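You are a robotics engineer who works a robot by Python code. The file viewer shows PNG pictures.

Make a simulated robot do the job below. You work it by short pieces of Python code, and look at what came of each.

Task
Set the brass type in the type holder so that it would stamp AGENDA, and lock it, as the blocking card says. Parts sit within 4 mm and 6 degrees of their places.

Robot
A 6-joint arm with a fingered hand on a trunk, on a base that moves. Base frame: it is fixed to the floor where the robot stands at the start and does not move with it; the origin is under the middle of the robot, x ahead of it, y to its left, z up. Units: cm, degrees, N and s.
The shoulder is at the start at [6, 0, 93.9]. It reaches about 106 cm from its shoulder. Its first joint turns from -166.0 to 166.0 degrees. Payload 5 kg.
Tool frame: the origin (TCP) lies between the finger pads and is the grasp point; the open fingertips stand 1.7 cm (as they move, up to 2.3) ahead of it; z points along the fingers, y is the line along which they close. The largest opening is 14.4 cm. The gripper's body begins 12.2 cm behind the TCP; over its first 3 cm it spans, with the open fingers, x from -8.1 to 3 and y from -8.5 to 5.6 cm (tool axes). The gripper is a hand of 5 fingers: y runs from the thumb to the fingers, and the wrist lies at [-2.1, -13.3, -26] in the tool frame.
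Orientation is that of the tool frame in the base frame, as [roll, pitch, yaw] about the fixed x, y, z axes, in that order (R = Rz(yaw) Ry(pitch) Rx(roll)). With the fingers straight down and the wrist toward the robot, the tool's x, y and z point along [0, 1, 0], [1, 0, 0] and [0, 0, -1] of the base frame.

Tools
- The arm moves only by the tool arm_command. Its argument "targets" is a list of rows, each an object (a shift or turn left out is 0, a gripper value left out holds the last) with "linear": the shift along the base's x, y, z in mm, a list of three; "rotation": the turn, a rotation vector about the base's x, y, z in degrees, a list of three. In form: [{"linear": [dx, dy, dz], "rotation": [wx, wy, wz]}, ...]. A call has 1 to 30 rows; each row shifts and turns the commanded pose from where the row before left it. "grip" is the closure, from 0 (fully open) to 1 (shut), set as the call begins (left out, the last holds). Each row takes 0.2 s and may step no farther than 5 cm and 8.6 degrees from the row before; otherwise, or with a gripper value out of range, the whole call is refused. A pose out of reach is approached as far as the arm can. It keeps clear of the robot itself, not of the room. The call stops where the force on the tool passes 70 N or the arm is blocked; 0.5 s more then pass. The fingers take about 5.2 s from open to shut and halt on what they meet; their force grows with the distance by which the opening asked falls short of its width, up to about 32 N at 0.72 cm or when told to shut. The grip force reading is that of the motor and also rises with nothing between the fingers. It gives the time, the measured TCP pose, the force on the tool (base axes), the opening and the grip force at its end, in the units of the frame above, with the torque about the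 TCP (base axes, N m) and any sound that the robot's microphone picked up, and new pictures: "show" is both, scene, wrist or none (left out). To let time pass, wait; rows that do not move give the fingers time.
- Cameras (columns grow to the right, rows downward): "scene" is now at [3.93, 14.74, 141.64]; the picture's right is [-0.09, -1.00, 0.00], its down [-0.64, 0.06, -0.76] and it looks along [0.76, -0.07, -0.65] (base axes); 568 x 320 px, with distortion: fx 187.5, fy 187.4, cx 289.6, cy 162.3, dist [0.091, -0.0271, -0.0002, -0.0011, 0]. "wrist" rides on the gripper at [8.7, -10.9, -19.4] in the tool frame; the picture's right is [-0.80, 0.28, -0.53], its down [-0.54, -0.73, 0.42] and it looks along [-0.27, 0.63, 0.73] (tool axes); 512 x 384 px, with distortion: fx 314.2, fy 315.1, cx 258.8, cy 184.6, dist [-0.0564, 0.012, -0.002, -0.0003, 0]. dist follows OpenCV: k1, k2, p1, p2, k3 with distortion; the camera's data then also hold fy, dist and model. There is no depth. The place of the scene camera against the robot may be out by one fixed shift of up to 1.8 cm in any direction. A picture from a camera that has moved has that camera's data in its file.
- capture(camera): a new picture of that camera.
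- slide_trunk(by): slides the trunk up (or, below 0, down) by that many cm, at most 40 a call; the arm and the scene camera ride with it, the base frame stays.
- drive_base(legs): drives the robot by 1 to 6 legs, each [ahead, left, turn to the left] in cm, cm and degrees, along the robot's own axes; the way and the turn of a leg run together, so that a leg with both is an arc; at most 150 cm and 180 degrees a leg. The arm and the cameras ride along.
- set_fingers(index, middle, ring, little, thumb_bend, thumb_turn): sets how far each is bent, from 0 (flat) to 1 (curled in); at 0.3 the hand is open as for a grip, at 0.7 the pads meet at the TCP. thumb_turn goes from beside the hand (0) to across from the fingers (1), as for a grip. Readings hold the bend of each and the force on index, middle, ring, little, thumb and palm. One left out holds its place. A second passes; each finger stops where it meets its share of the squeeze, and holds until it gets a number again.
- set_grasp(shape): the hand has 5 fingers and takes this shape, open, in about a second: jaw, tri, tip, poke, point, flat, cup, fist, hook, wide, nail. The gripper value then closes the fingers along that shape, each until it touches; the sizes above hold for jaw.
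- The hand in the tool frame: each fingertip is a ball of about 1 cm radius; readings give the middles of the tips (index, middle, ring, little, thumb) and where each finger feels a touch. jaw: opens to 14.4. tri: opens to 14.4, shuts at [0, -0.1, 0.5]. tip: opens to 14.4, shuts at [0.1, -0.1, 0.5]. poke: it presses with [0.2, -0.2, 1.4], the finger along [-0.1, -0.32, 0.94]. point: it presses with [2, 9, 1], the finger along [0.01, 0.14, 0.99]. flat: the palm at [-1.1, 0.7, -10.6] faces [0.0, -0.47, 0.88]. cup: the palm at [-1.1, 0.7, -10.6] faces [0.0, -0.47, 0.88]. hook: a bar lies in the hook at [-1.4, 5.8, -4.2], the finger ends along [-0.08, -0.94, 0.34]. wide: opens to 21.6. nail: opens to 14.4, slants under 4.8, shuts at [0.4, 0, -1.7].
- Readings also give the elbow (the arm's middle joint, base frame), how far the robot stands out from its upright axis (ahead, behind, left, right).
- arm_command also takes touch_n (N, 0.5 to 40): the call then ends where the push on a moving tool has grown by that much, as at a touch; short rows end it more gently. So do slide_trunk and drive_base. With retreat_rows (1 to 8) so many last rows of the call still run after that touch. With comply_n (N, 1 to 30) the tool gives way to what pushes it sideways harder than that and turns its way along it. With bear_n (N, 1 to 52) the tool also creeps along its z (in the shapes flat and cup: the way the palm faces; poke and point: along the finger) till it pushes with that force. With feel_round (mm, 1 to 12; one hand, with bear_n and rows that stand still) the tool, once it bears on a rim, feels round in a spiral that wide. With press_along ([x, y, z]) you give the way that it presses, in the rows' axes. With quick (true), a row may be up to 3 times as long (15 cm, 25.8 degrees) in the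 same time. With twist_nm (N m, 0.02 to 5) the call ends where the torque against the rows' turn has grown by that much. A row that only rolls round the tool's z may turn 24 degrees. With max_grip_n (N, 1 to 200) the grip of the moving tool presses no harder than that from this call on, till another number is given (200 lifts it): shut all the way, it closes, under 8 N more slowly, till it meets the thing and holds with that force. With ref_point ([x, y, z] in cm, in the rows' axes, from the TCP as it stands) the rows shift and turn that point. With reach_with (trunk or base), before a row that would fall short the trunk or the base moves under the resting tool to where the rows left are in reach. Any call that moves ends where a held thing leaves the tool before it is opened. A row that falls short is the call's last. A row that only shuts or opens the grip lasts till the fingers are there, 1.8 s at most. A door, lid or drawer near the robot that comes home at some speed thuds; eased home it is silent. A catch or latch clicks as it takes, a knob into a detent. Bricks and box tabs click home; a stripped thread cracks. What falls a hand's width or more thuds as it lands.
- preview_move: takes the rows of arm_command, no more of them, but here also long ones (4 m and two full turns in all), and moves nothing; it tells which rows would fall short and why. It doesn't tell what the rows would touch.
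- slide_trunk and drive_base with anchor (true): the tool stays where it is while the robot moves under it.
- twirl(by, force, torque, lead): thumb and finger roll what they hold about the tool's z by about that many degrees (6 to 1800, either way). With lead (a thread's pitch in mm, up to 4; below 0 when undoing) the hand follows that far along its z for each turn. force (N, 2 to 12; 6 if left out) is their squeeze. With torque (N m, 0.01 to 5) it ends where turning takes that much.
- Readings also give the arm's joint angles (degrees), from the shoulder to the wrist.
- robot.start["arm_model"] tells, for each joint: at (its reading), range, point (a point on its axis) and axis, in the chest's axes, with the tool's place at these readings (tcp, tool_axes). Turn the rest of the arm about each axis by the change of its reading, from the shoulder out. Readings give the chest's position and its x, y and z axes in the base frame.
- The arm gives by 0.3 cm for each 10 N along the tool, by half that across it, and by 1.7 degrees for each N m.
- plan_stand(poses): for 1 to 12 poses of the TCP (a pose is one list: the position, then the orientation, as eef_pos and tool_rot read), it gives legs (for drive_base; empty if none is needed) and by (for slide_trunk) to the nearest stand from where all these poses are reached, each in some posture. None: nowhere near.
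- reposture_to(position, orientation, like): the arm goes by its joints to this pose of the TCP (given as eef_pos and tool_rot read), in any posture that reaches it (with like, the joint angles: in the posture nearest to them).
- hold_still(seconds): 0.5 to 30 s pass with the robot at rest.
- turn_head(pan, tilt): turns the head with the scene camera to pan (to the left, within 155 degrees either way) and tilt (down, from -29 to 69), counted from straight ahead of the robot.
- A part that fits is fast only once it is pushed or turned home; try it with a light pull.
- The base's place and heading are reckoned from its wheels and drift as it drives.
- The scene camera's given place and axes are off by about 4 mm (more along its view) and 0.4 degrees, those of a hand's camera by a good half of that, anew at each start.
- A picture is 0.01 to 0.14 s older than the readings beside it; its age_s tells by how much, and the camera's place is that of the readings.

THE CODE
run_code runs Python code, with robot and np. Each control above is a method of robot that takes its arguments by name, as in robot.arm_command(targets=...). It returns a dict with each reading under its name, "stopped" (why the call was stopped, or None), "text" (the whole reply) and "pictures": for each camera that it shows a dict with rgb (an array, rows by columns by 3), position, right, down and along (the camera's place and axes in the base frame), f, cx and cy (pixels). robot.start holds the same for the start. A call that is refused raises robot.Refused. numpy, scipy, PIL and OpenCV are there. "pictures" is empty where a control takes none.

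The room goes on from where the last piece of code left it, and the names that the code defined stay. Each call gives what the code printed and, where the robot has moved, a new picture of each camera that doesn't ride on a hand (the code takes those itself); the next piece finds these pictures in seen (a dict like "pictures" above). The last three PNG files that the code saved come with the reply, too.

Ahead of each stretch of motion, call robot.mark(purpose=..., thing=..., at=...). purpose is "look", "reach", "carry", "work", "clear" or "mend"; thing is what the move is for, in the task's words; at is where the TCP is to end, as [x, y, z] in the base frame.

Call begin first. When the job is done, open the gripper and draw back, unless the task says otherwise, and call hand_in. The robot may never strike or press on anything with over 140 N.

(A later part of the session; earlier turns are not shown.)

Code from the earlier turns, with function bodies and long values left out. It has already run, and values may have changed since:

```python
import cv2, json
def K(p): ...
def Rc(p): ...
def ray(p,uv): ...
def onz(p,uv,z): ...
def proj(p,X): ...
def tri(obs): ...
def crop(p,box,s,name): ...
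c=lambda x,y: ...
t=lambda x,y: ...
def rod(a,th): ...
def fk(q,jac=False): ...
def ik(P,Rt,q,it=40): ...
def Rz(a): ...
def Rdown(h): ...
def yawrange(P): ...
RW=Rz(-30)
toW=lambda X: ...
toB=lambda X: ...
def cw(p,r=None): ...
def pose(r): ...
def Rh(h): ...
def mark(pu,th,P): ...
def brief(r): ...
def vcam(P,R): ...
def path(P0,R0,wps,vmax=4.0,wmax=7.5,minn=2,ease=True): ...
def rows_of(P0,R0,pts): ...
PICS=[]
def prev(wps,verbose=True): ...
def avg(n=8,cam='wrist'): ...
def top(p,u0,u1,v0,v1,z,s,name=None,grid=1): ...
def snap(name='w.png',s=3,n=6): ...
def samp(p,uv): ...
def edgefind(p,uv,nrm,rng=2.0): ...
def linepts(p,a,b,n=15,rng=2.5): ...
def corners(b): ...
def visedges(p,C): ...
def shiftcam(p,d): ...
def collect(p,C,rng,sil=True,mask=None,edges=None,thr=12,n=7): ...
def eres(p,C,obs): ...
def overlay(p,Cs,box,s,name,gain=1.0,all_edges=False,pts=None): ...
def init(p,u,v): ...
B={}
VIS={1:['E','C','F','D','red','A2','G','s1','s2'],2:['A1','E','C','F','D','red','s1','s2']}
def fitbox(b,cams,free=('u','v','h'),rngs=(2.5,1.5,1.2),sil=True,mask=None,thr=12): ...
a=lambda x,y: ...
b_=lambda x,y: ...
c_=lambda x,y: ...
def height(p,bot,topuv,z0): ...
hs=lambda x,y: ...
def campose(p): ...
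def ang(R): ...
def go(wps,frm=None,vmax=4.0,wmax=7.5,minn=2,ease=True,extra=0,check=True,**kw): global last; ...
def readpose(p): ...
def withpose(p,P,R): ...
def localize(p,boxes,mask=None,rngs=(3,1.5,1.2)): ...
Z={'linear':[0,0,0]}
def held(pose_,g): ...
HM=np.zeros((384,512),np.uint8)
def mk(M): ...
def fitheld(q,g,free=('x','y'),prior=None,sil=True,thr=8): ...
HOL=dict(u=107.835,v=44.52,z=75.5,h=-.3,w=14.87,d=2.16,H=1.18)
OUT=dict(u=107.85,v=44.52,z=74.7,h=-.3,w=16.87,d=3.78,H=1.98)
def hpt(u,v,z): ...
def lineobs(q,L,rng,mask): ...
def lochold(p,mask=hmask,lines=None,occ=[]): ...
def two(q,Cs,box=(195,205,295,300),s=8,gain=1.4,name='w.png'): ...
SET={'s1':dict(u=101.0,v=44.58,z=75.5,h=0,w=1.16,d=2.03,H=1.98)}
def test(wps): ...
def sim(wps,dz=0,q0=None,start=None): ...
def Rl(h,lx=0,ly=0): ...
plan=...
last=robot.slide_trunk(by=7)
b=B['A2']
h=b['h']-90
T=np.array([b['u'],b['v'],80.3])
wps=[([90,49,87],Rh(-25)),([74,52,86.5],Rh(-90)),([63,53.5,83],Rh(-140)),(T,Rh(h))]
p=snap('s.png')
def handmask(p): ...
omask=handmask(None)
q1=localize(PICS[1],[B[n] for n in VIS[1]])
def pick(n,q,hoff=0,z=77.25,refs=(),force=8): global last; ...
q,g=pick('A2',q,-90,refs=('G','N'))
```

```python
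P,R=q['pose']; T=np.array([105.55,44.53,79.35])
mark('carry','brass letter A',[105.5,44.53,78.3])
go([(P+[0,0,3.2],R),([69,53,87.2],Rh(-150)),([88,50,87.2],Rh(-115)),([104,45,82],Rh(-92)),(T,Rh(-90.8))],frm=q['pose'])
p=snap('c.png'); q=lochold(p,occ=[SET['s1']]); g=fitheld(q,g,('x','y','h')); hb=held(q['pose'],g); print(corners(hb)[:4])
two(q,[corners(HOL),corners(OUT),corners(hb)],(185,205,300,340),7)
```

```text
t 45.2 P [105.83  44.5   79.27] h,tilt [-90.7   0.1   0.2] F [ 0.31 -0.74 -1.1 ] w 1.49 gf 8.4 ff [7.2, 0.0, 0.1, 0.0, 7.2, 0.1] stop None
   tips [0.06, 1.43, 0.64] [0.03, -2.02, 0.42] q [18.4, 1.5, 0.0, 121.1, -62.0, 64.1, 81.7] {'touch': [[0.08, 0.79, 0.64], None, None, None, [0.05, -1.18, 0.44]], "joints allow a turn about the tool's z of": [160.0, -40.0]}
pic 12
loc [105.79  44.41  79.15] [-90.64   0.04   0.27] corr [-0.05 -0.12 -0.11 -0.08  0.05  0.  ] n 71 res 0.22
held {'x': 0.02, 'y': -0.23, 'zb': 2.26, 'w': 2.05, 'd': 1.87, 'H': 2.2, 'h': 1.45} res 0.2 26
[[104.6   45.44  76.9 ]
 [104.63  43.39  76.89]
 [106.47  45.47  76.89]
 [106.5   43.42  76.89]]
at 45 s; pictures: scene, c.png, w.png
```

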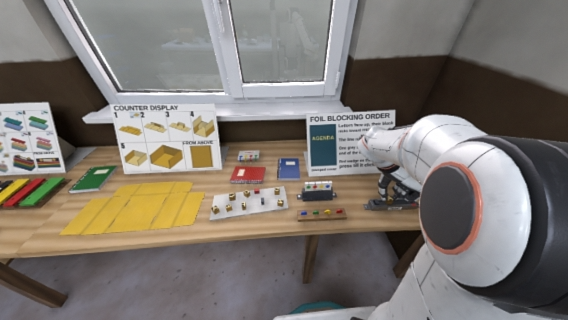

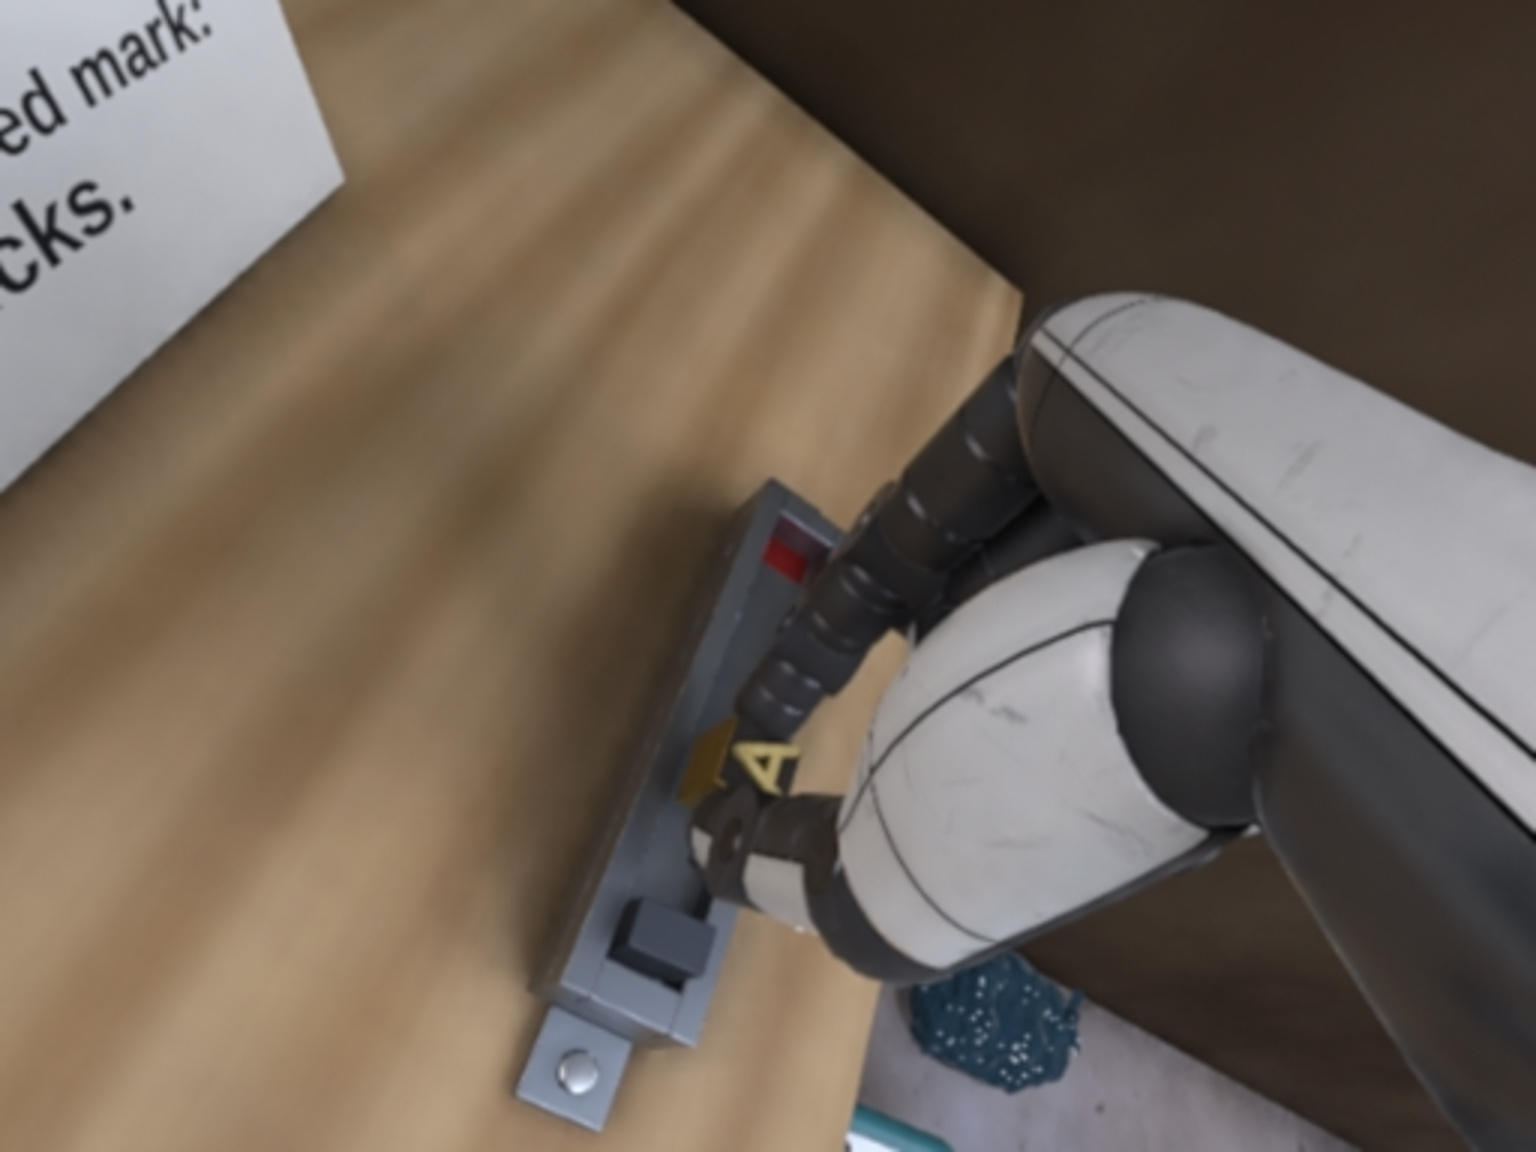

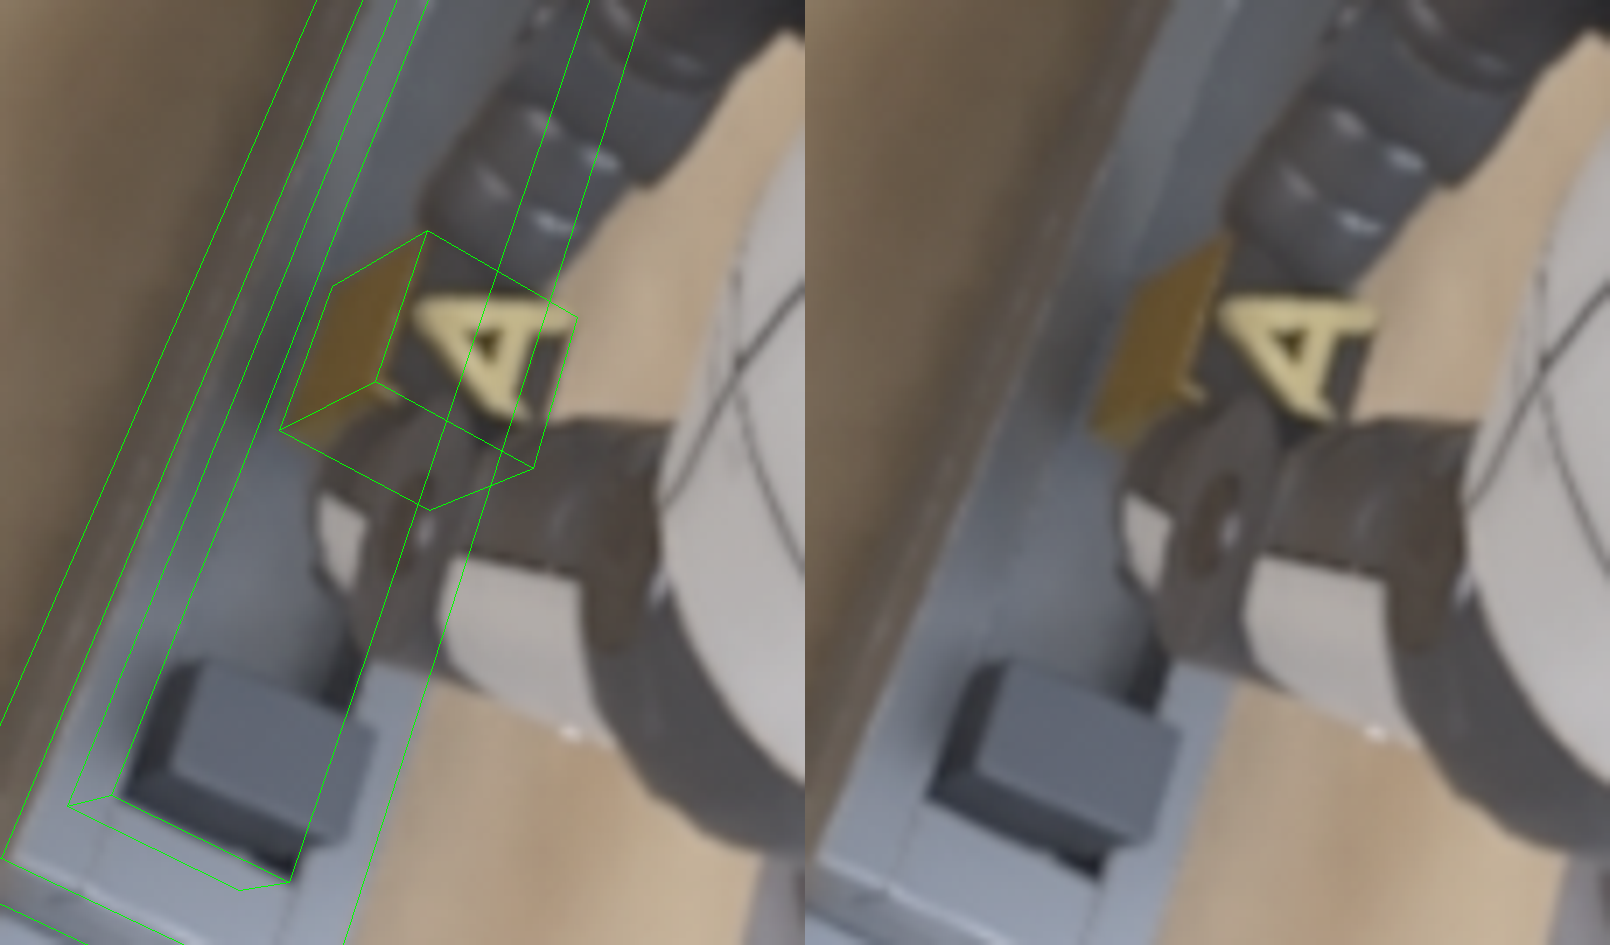

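```python
def gm(q,gain=1.4):
    qq=dict(q); qq['rgb']=(255*(q['rgb']/255.)**(1/gain)).astype(np.uint8); return qq
qr=withpose(p,*readpose(p)); print(qr['pose'][0],ang(qr['pose'][1])); print(corners(held(qr['pose'],g))[:4])
top(gm(qr),96,118,41,48,76.68,75,'c.png')
def prof(q,u0,u1,v0,v1,z,axis='v'):
    us=np.linspace(u0,u1,15) if axis=='v' else np.arange(u0,u1,.01); vs=np.arange(v0,v1,.01) if axis=='v' else np.linspace(v0,v1,15)
    U,V=np.meshgrid(us,vs); I=samp(q,proj(q,np.c_[U.ravel(),V.ravel(),np.full(U.size,z)]).reshape(*U.shape,2)).mean(1 if axis=='v' else 0)
    xs=(vs if axis=='v' else us)[3:-3]; G=np.linalg.norm(I[6:]-I[:-6],axis=1)
    return [(round(float(xs[i]),2),round(float(G[i]))) for i in range(1,len(G)-1) if G[i]>G[i-1] and G[i]>=G[i+1] and G[i]>3]
for u0,u1 in[(99.7,100.2),(100.5,100.8),(102.9,103.2),(105,106),(108,111),(112,113)]: print(u0,prof(qr,u0,u1,42.3,47,76.68))
print(prof(qr,99,101,44.6,45.4,76.68,'u'),prof(qr,114.6,117,44.6,45.4,76.68,'u'))
```

```text
[105.84  44.52  79.26] [-90.64   0.12   0.22]
[[104.65  45.56  77.01]
 [104.68  43.51  77.01]
 [106.52  45.59  77.  ]
 [106.55  43.54  77.  ]]
99.7 [(42.43, 3), (42.69, 12), (43.39, 8), (43.53, 10), (45.58, 7), (45.71, 5), (46.47, 41), (46.81, 9)]
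100.5 [(42.7, 11), (43.49, 54), (43.68, 5), (44.05, 7), (44.26, 3), (45.49, 6), (45.65, 53), (46.33, 4), (46.48, 34), (46.82, 8)]
102.9 [(42.66, 10), (43.03, 3), (43.19, 6), (43.47, 14), (43.7, 5), (43.92, 10), (44.21, 6), (44.28, 6), (44.52, 3), (45.63, 5), (46.34, 6), (46.48, 20), (46.67, 4), (46.82, 7)]
105 [(42.73, 3), (42.92, 9), (43.12, 4), (43.97, 4), (44.74, 3), (45.43, 8), (45.64, 6), (46.35, 8), (46.5, 6), (46.82, 4)]
108 [(42.51, 5), (42.67, 6), (44.74, 5), (45.62, 8), (46.43, 14)]
112 [(42.82, 4), (43.26, 4), (43.79, 6), (44.15, 5), (45.62, 7), (46.43, 14), (46.81, 4)]
[(99.14, 16), (99.33, 10), (99.51, 34), (99.63, 20), (100.47, 62), (100.64, 3)] [(115.31, 28), (115.57, 19), (116.49, 22)]
at 45 s; pictures: c.png
```

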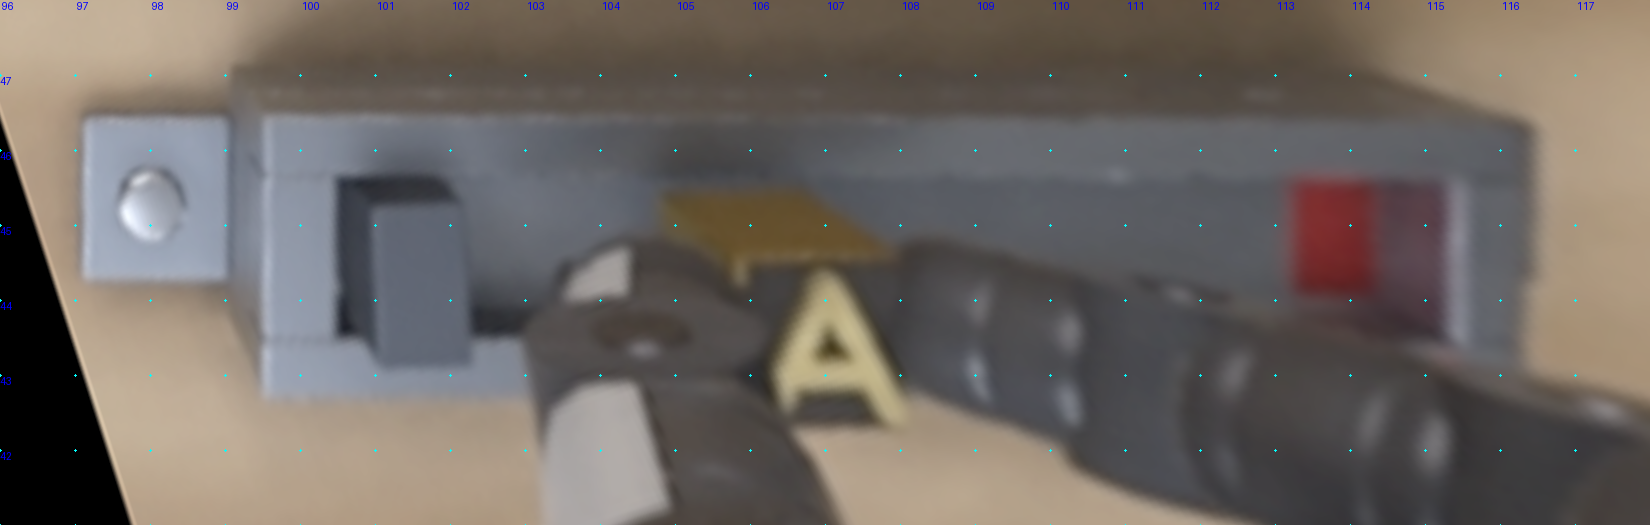

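```python
P,R=qr['pose']
go([(P+[0,0,-1.6],R)],frm=(P,R),vmax=.25,ease=False,touch_n=3,extra=2)
p=snap(None); qr=withpose(p,*readpose(p)); print(qr['pose'][0]); hb=held(qr['pose'],g); print(corners(hb)[:4])
top(gm(qr),96,118,41,48,76.68,75,'c.png')
```

```text
t 46.7 P [105.7   44.74  78.87] h,tilt [-90.7   0.    0.2] F [ 0.37 -1.64 -0.8 ] w 1.53 gf 7.6 ff [7.6, 0.0, 0.0, 0.0, 7.6, 0.0] stop stopped in row 5: the force on the tool changed by as much as was asked; the commanded pose now lies on the row's line, as far along as the tool got
   tips [0.06, 1.43, 0.64] [0.12, -2.0, 0.43] q [18.2, 2.1, 0.0, 121.1, -62.2, 63.7, 82.5] {'touch': [[0.08, 0.77, 0.68], None, None, None, [-0.01, -1.13, 0.38]], "joints allow a turn about the tool's z of": [160.0, -40.0], 'stopped in row 5': "the force on the tool changed by as much as was asked; the commanded pose now lies on the row's line, as far along as the tool got"}
pic 13
[105.73  44.64  78.81]
[[104.55  45.68  76.56]
 [104.58  43.63  76.56]
 [106.42  45.7   76.55]
 [106.45  43.65  76.55]]
at 47 s; pictures: scene, c.png
```

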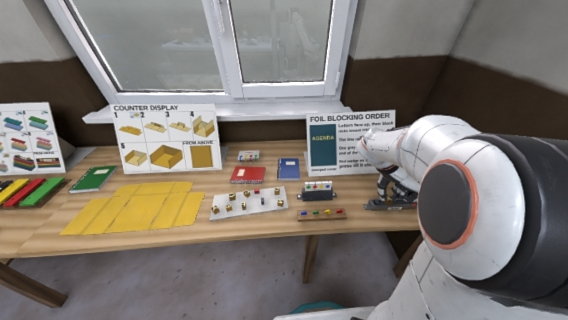

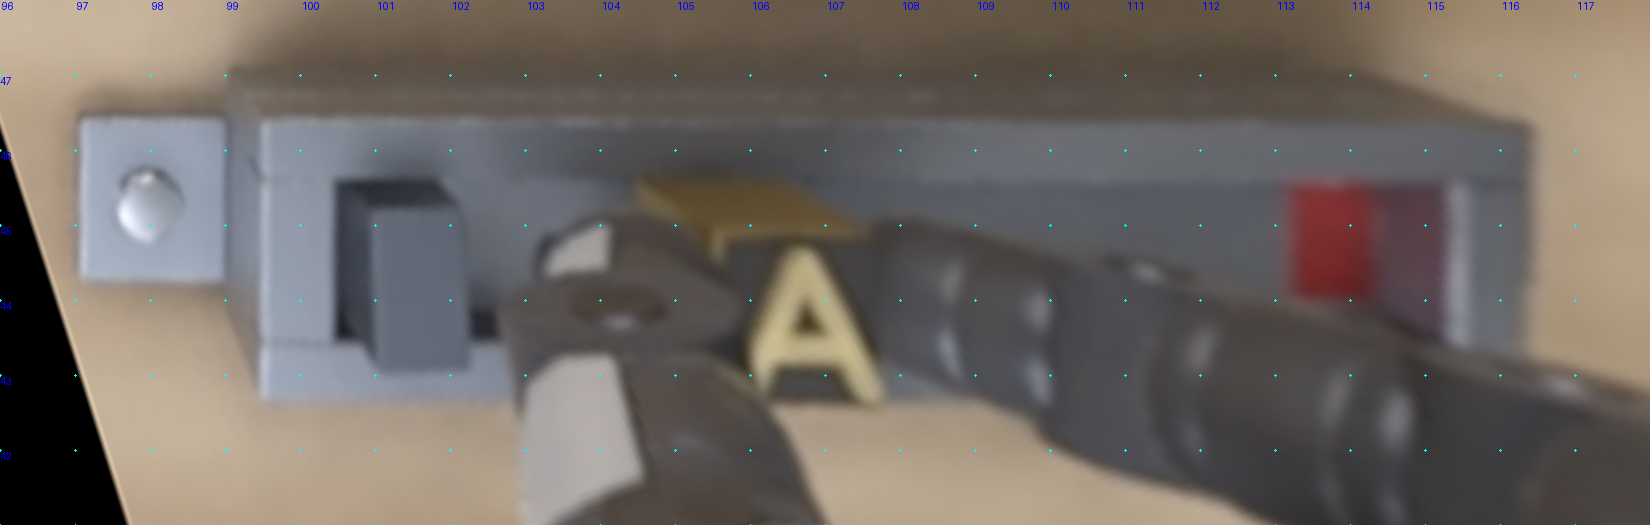

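```python
def cmdpos():
    P,R=pose(last); out=[]
    for k in range(4):
        d=np.array([.25,.25,.25])*k
        x=robot.preview_move(targets=[{'linear':d.tolist()}]); ft=np.array(x['fingertips at the last pose, as now bent (base frame)'])-d/10
        out.append((ft@RW-np.array(last['fingertips'])@R.T)[[0,4]].mean(0))
    return np.mean(out,0)
print('cmd',cmdpos())
P,R=qr['pose']
go([(P+[0,-.13,-.2],R),(P+[0,-.13,-1.15],R)],frm=(P,R),vmax=.22,ease=False,touch_n=4,extra=2)
p=snap(None); qr=withpose(p,*readpose(p)); print(qr['pose'][0]); hb=held(qr['pose'],g); print(corners(hb)[:4]);print('cmd',cmdpos())
top(gm(qr),96,118,41,48,76.68,75,'c.png')
```

```text
cmd [105.78  44.75  78.8 ]
t 48.7 P [105.8   44.56  77.79] h,tilt [-90.7   0.1   0.1] F [ 0.59 -0.82 -1.2 ] w 1.54 gf 7.8 ff [7.7, 0.0, 0.1, 0.1, 7.4, 0.0] stop stopped in row 7: the force on the tool changed by as much as was asked; the commanded pose now lies on the row's line, as far along as the tool got
   tips [0.06, 1.43, 0.64] [0.12, -2.0, 0.43] q [18.3, 2.7, 0.0, 121.9, -62.6, 62.5, 84.1] {'touch': [[0.16, 0.71, 0.6], None, None, None, [0.11, -0.96, 0.35]], "joints allow a turn about the tool's z of": [160.0, -40.0], 'stopped in row 7': "the force on the tool changed by as much as was asked; the commanded pose now lies on the row's line, as far along as the tool got"}
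pic 14
[105.76  44.59  77.85]
[[104.58  45.63  75.59]
 [104.6   43.58  75.59]
 [106.45  45.65  75.59]
 [106.47  43.6   75.59]]
cmd [105.77  44.64  77.8 ]
at 49 s; pictures: scene, c.png
```

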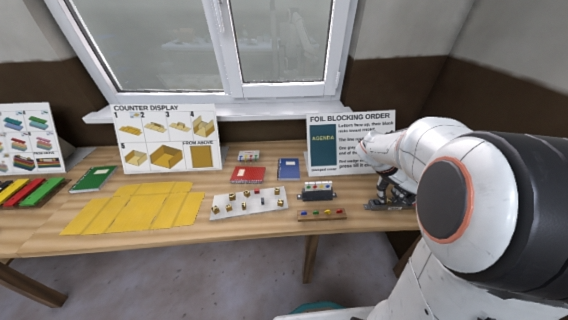

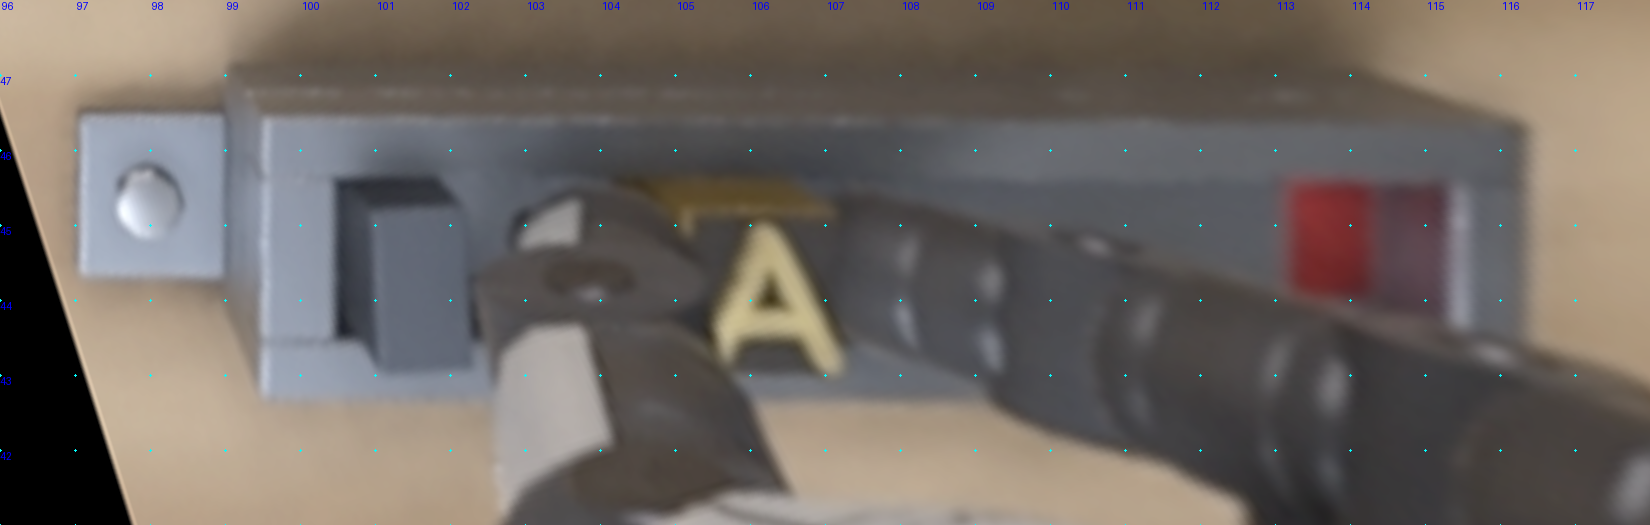

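```python
P,R=qr['pose']
mark('clear','brass letter A',P+[0,0,3])
last=robot.arm_command(targets=[Z],grip=0.79); brief(last)
p=snap(None); qr=withpose(p,*readpose(p)); top(gm(qr),96,118,41,48,76.68,75,'c.png')
SET['A2']=dict(B['A2'],u=105.5,v=44.58,z=75.55,h=0)
def approach(n,hoff=0,grip=0.76,name=None,z=80.3):
    P,R=pose(last); h0=ang(R)[0]; b=B[n]; h=b['h']+hoff; T=np.array([b['u'],b['v'],z])
    vm=min(52,max(49,T[1]))
    wps=[(P+[0,0,3],R),([89,49.5,86.5],Rh(h0+(h-h0)*.28)),([72,vm,86.3],Rh(h0+(h-h0)*.62)),(T+[3,0,2.2],Rh(h0+(h-h0)*.93)),(T,Rh(h))]
    mark('reach',name,[T[0],T[1],77.2]); go(wps,grip=grip)
approach('D',name='brass letter D')
p=snap('s.png'); q=localize(p,[B[n] for n in('D','C','E','F','A1')],omask); print('cmd',cmdpos())
ONMAT=['A1','E','C','F','D','red','G','N','s2']
overlay(q,[corners(B[n]) for n in ONMAT],(100,130,320,330),6,'w.png',1.2)
```

```text
t 50.2 P [105.8   44.51  77.74] h,tilt [-90.7   0.1   0.2] F [-0.3  -0.29  0.3 ] w 2.95 gf 0.1 ff [0.0, 0.1, 0.0, 0.0, 0.0, 0.0] stop None
   tips [0.03, 2.51, 0.54] [-0.05, -2.65, 0.4] q [18.3, 2.7, 0.0, 122.0, -62.6, 62.3, 84.3] {'mean force': [-0.07, -0.34, 0.0], "joints allow a turn about the tool's z of": [160.0, -40.0]}
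pic 15
t 56.0 P [51.19 53.08 80.43] h,tilt [51.4   0.06  0.08] F [-0.22 -0.01  0.4 ] w 3.97 gf 0.0 ff [0.0, 0.0, 0.0, 0.0, 0.0, 0.1] stop None
   tips [0.86, 2.68, 0.6] [0.04, -2.7, 0.36] q [-20.4, 8.5, 0.0, 111.1, 25.3, 37.2, -65.0] {"joints allow a turn about the tool's z of": [10.0, -90.0]}
pic 16
loc [51.13 53.08 80.49] [51.5  -0.1   0.04] corr [-0.06 -0.06  0.06 -0.17 -0.04 -0.02]
cmd [51.25 53.13 80.29]
at 56 s; pictures: scene, c.png, s.png, w.png
```

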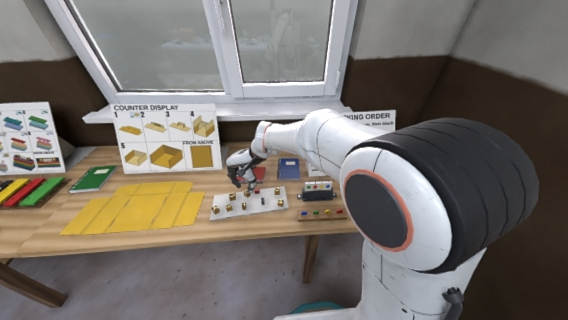

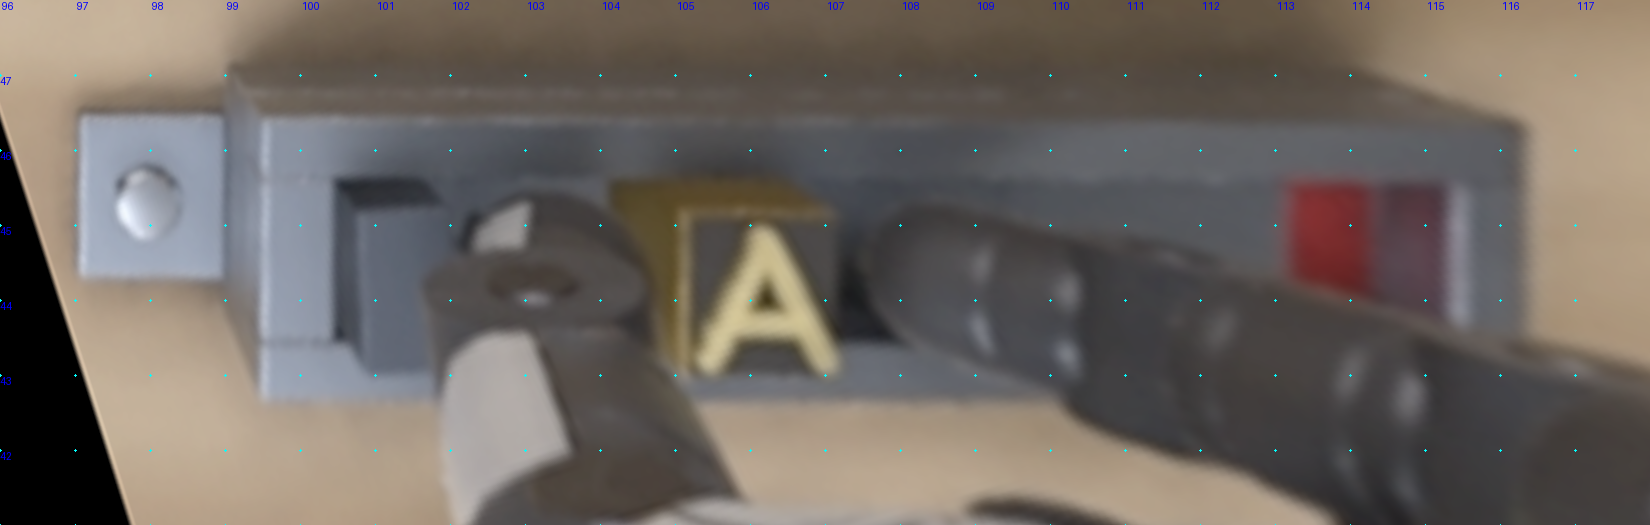

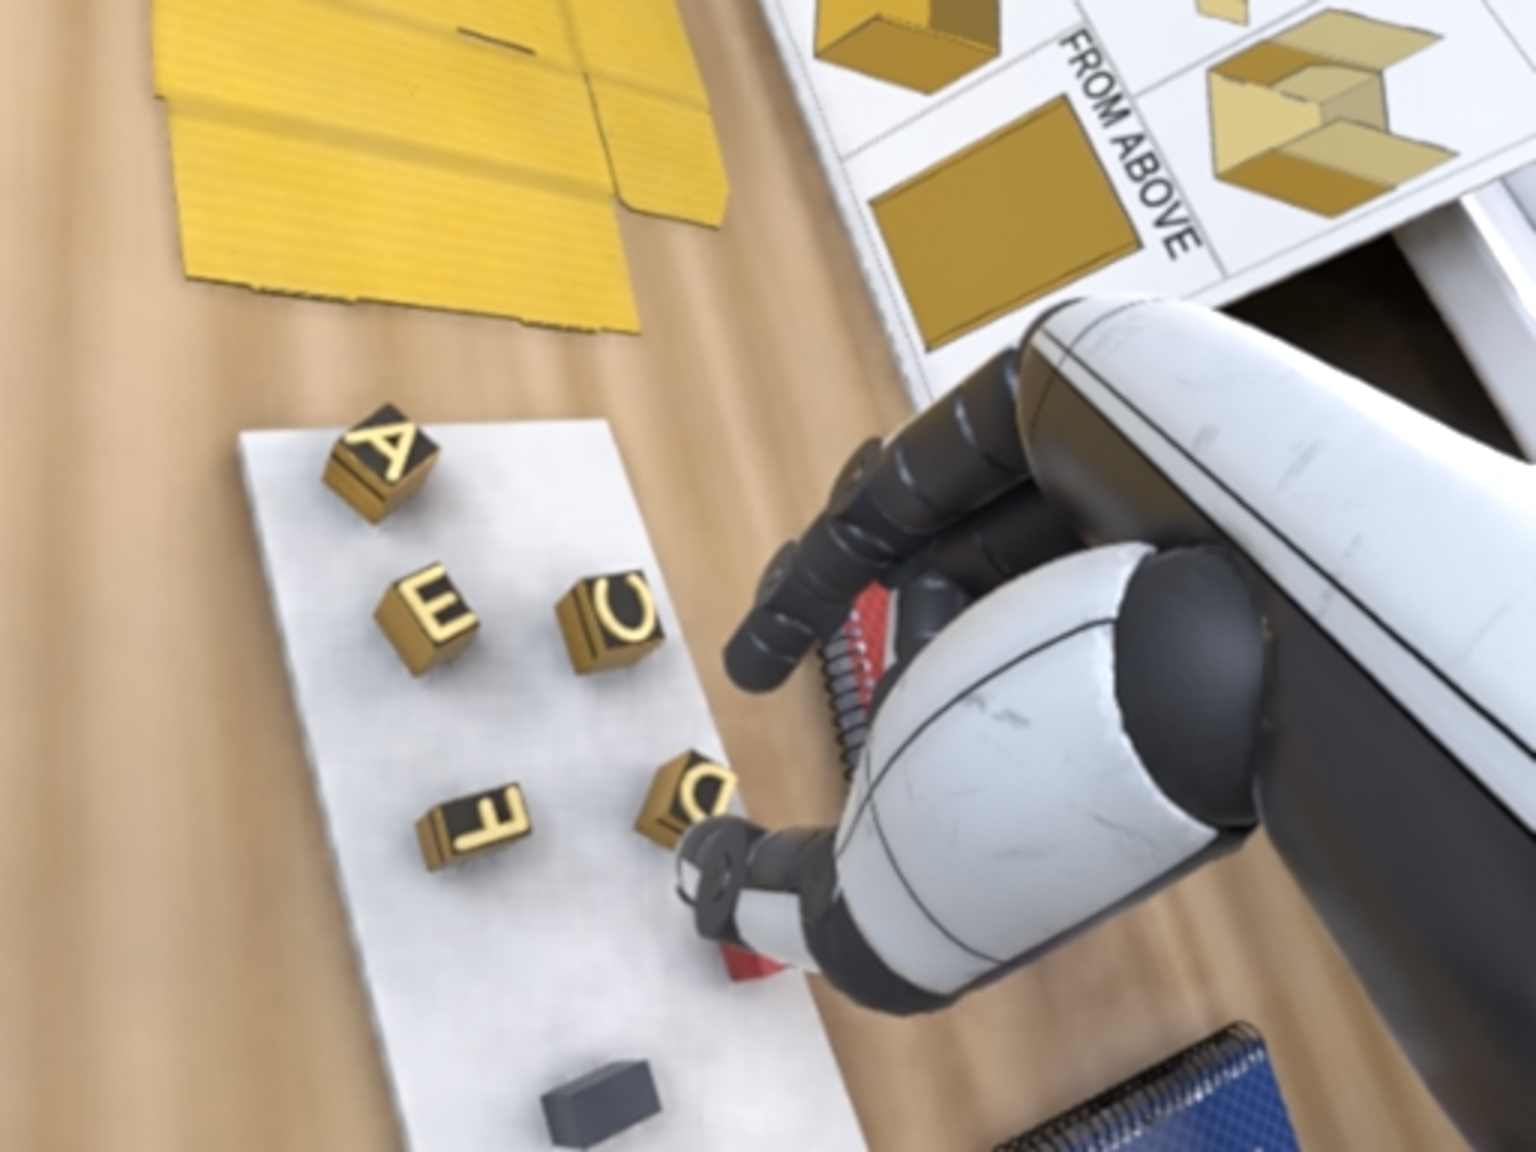

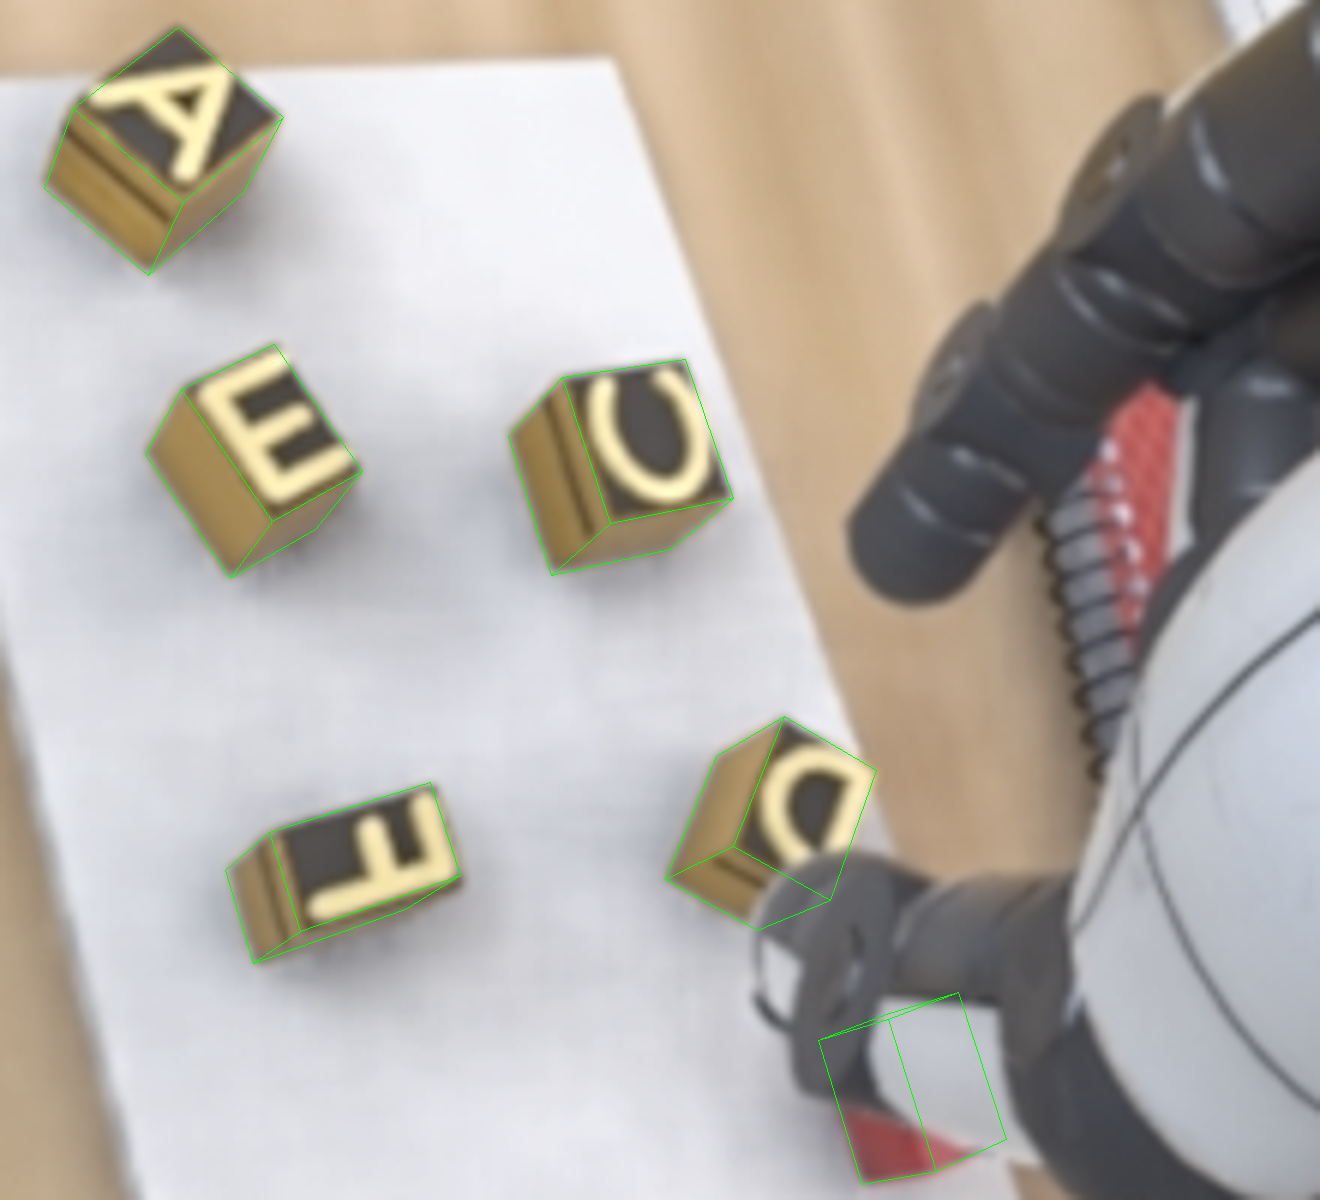

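```python
print(last['text'])
```

```text
time_s: 56.0
eef_pos: [70.87, 20.37, 80.43]
tool_rot: [179.9, 0.0, -158.6]
force: [-0.2, 0.1, 0.4]
moment: [0.0, -0.01, -0.01]
gripper_width: 3.97
grip_force: 0.0
shape: tip
bend: [0.6, 0.93, 0.95, 0.96, 0.6, 1.0]
finger forces: [0.0, 0.0, 0.0, 0.0, 0.0, 0.1]
fingertips: [[0.86, 2.68, 0.6], [-1.83, -0.53, -6.73], [-3.47, -1.04, -7.97], [-5.11, -1.14, -8.86], [0.04, -2.7, 0.36]]
joint angles: [-20.4, 8.5, 0.0, 111.1, 25.3, 37.2, -65.0]
elbow: [71.88, -28.75, 123.27]
joints allow a turn about the tool's z of: [10.0, -90.0]
trunk travel left (down, up): [-29.8, 29.2]
robot x, y, heading: [68.1, -42.94, 61.1]
stands out: [65.6, 31.9, 34.5, 31.9]
chest position: [67.85, -42.68, 88.88]
chest axes: [[0.485, 0.8745, -0.0008], [-0.8745, 0.485, -0.001], [-0.0004, 0.0012, 1.0]]
head pan, tilt: [-4.9, 40.2]
at 56 s; pictures: none, as the robot has not moved
```

```python
for n in('A1','E','D'): B[n]=fitbox(B[n],[q,localize(PICS[2],[B[k] for k in ('A1','E','C','F','D','red')])],('u','v','h','w'),mask=omask)
b=B['D']; go([([b['u'],b['v'],79.3],Rh(b['h']))],frm=q['pose'],vmax=1.0,grip=0.785)
print(last['fingertips'],last['bend'])
```

```text
loc [55.25 46.76 81.31] [-3.74  0.01  0.41] corr [ 0.04 -0.08  0.01 -0.04  0.01 -0.01]
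{'u': 40.52, 'v': 46.15, 'z': 75.0, 'h': 39.64, 'w': 1.92, 'd': 2.05, 'H': 2.2} med res 0.22 76
loc [55.26 46.76 81.31] [-3.73 -0.03  0.46] corr [ 0.04 -0.08  0.01 -0.09  0.05  0.  ]
{'u': 45.24, 'v': 46.67, 'z': 75.0, 'h': -66.22, 'w': 1.41, 'd': 2.05, 'H': 2.2} med res 0.19 72
loc [55.25 46.76 81.31] [-3.73 -0.03  0.45] corr [ 0.04 -0.08  0.01 -0.09  0.04 -0.  ]
{'u': 51.29, 'v': 53.05, 'z': 75.0, 'h': 52.16, 'w': 1.63, 'd': 2.05, 'H': 2.2} med res 0.11 69
t 57.4 P [51.35 53.1  79.09] h,tilt [52.  0.  0.] F [-0.17 -0.1   0.3 ] w 4.27 gf 7.8 ff [0.0, 0.0, 0.0, 0.1, 0.0, 0.0] stop None
   tips [0.88, 2.97, 0.48] [0.1, -2.48, 0.37] q [-20.0, 9.4, 0.0, 111.8, 27.5, 36.3, -67.6] {"joints allow a turn about the tool's z of": [10.0, -90.0]}
[[0.88, 2.97, 0.48], [-1.97, -0.62, -6.69], [-3.47, -1.04, -7.97], [-5.19, -1.24, -8.77], [0.1, -2.48, 0.37]] [0.59, 0.93, 0.95, 0.96, 0.61, 1.0]
at 57 s; pictures: scene
```

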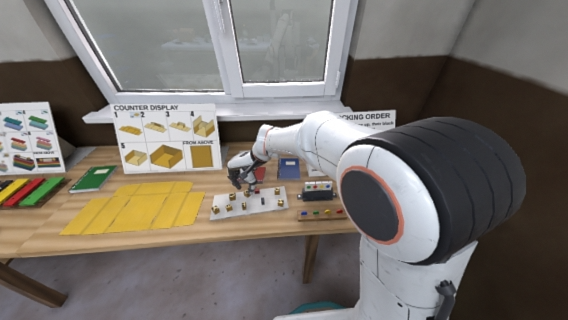

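```python
P,R=pose(last); mark('mend','brass letter D',P+[0,0,1.2])
go([(P+[0,0,1.2],R)],vmax=1.2,minn=1,ease=False)
last=robot.set_grasp(shape='tip'); brief(last); print(last['fingertips'],last['bend'])
```

```text
t 58.6 P [51.38 53.23 80.38] h,tilt [52.  0.  0.] F [-0.68  0.18  0.3 ] w 4.19 gf 5.7 ff [0.0, 0.0, 0.0, 0.0, 0.1, 0.0] stop None
   tips [0.33, 3.6, 0.59] [0.02, -2.6, 0.44] q [-20.0, 8.6, 0.0, 110.7, 25.2, 38.0, -66.0] {"joints allow a turn about the tool's z of": [10.0, -90.0]}
t 59.6 P [51.38 53.23 80.37] h,tilt [52.  0.  0.] F [ 0.27 -0.07  0.  ] w 13.84 gf 0.2 ff [0.0, 0.0, 0.0, 0.0, 0.0, 0.1] stop None
   tips [0.24, 7.67, 0.61] [0.03, -8.27, 0.33] q [-20.0, 8.6, 0.0, 110.7, 25.3, 38.0, -66.0] {}
[[0.24, 7.67, 0.61], [-2.07, -0.72, -6.92], [-3.69, -0.99, -7.87], [-5.17, -1.1, -8.78], [0.03, -8.27, 0.33]] [0.32, 0.94, 0.95, 0.96, 0.3, 0.97]
at 60 s; pictures: scene
```

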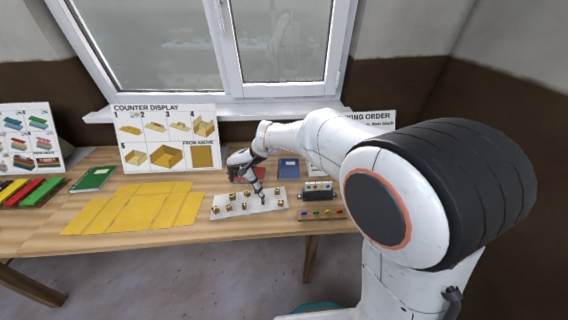

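```python
P,R=pose(last); mark('reach','brass letter D',[b['u'],b['v'],77.2])
go([(P+[0,0,-.1],R),(P+[0,0,-.6],R)],vmax=.04,ease=False,grip=0.75,check=False); print(last['fingertips'],last['bend'])
p=snap('s.png'); q=localize(p,[B[n] for n in('D','C','E','F','A1')],omask); print('cmd',cmdpos())
```

```text
t 66.8 P [51.32 53.17 79.62] h,tilt [52.   -0.08  0.06] F [-1.12  0.74 -0.9 ] w 4.27 gf 8.0 ff [0.0, 0.1, 0.0, 0.1, 0.0, 0.0] stop None
   tips [0.14, 3.56, 0.62] [0.05, -2.78, 0.38] q [-20.1, 9.0, 0.0, 111.4, 26.5, 37.0, -66.6] {"joints allow a turn about the tool's z of": [10.0, -90.0]}
[[0.14, 3.56, 0.62], [-1.81, -0.86, -7.14], [-3.74, -1.03, -7.89], [-5.17, -1.1, -8.78], [0.05, -2.78, 0.38]] [0.56, 0.95, 0.95, 0.96, 0.61, 1.0]
pic 17
loc [51.22 53.07 79.82] [51.98 -0.22 -0.05] corr [-0.12 -0.13  0.21 -0.15 -0.05 -0.03]
cmd [51.3  53.12 79.82]
at 67 s; pictures: scene, s.png
```

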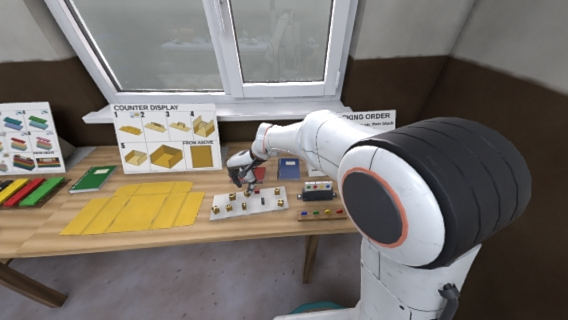

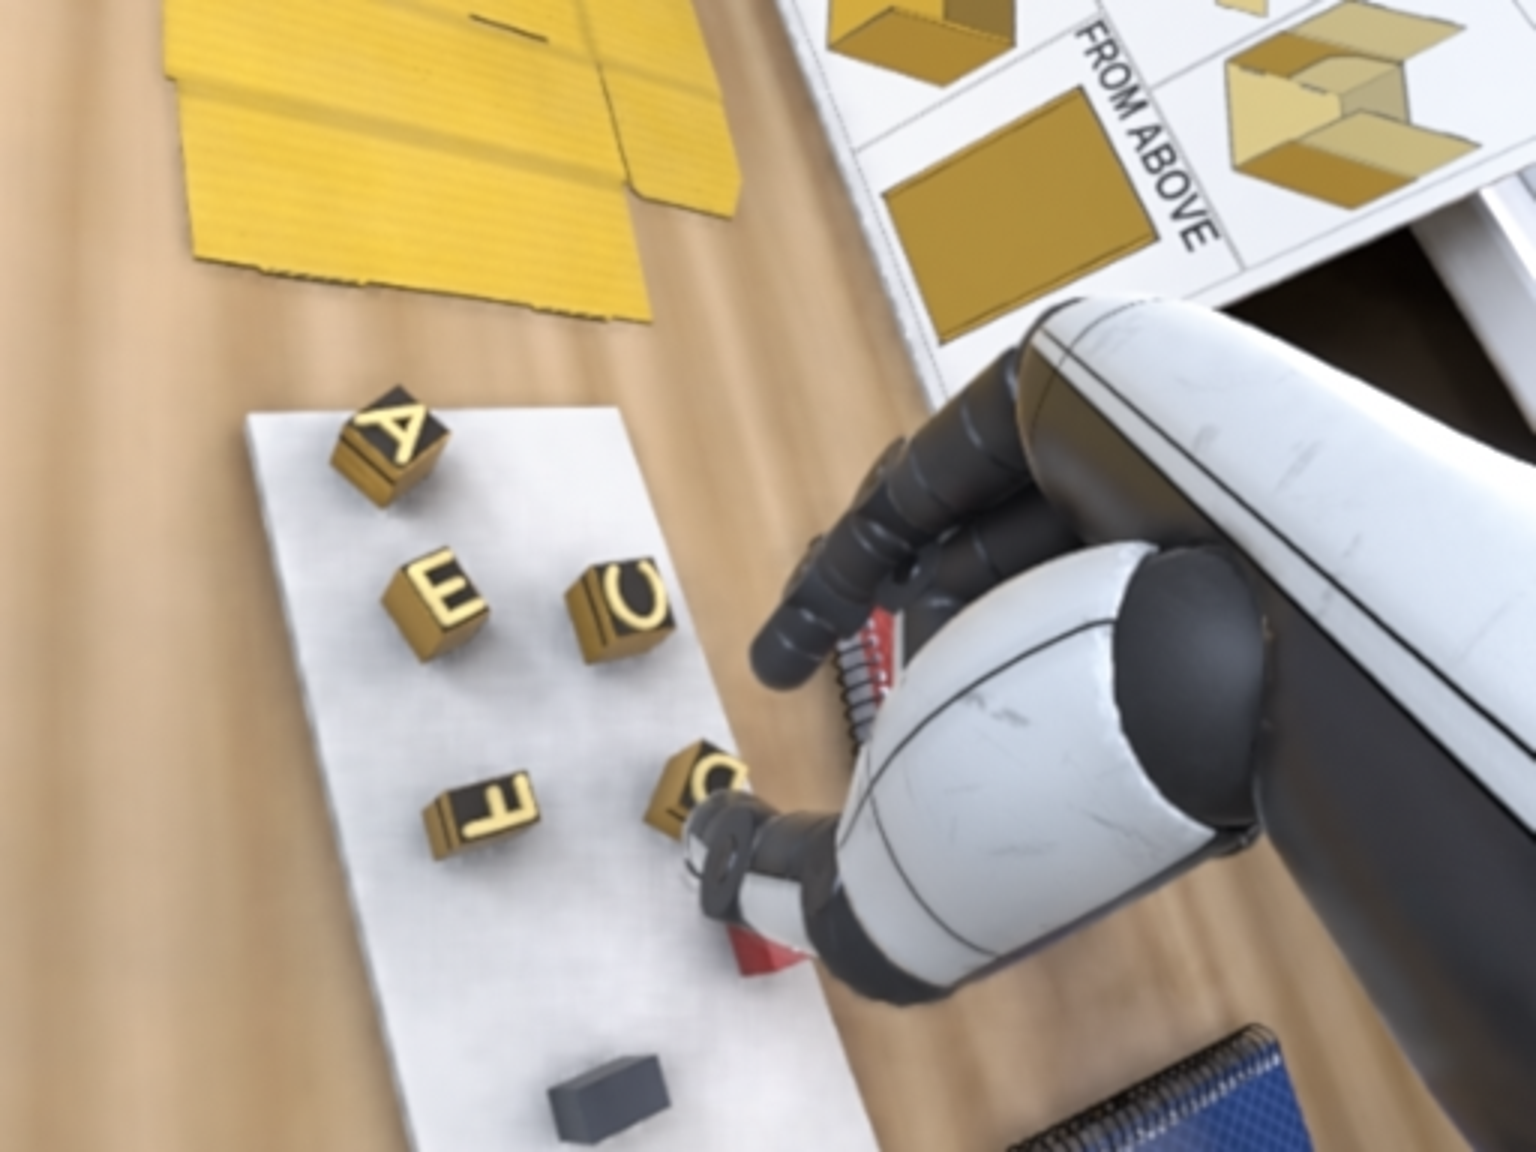

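```python
for i in range(4):
    last=robot.hold_still(seconds=0.5); print(last['time_s'],last['gripper_width'],last['grip_force'],last['fingertips'],last['force'],last['moment'],last['joint angles'])
p=snap('s.png',2)
```

```text
67.5 3.92 0.0 [[0.33, 3.33, 0.55], [-1.92, -0.78, -7.29], [-3.66, -1.03, -8.16], [-5.21, -0.91, -8.97], [0.05, -2.78, 0.38]] [0.0, -0.6, 0.2] [0.02, 0.0, 0.0] [-20.2, 9.0, 0.0, 111.4, 26.4, 36.9, -66.6]
68.0 4.3 0.0 [[0.39, 3.3, 0.61], [-1.87, -0.91, -7.11], [-3.84, -1.0, -7.93], [-5.25, -1.13, -8.79], [0.05, -3.0, 0.45]] [-0.3, 0.7, -0.1] [0.0, 0.01, 0.01] [-20.2, 9.0, 0.0, 111.4, 26.4, 36.9, -66.6]
68.6 4.22 0.1 [[0.46, 3.41, 0.65], [-2.01, -0.92, -7.08], [-3.71, -0.97, -7.72], [-5.25, -1.13, -8.79], [0.05, -3.0, 0.45]] [0.7, -0.1, 0.6] [-0.01, -0.03, -0.05] [-20.2, 9.0, 0.0, 111.4, 26.4, 36.9, -66.6]
69.2 4.38 0.0 [[0.6, 3.18, 0.61], [-2.05, -0.8, -7.12], [-3.71, -0.97, -7.72], [-5.25, -1.13, -8.79], [0.05, -3.0, 0.45]] [1.1, -0.4, 1.3] [0.02, -0.04, 0.0] [-20.2, 9.0, 0.0, 111.4, 26.4, 36.9, -66.6]
pic 18
at 70 s; pictures: scene, s.png
```

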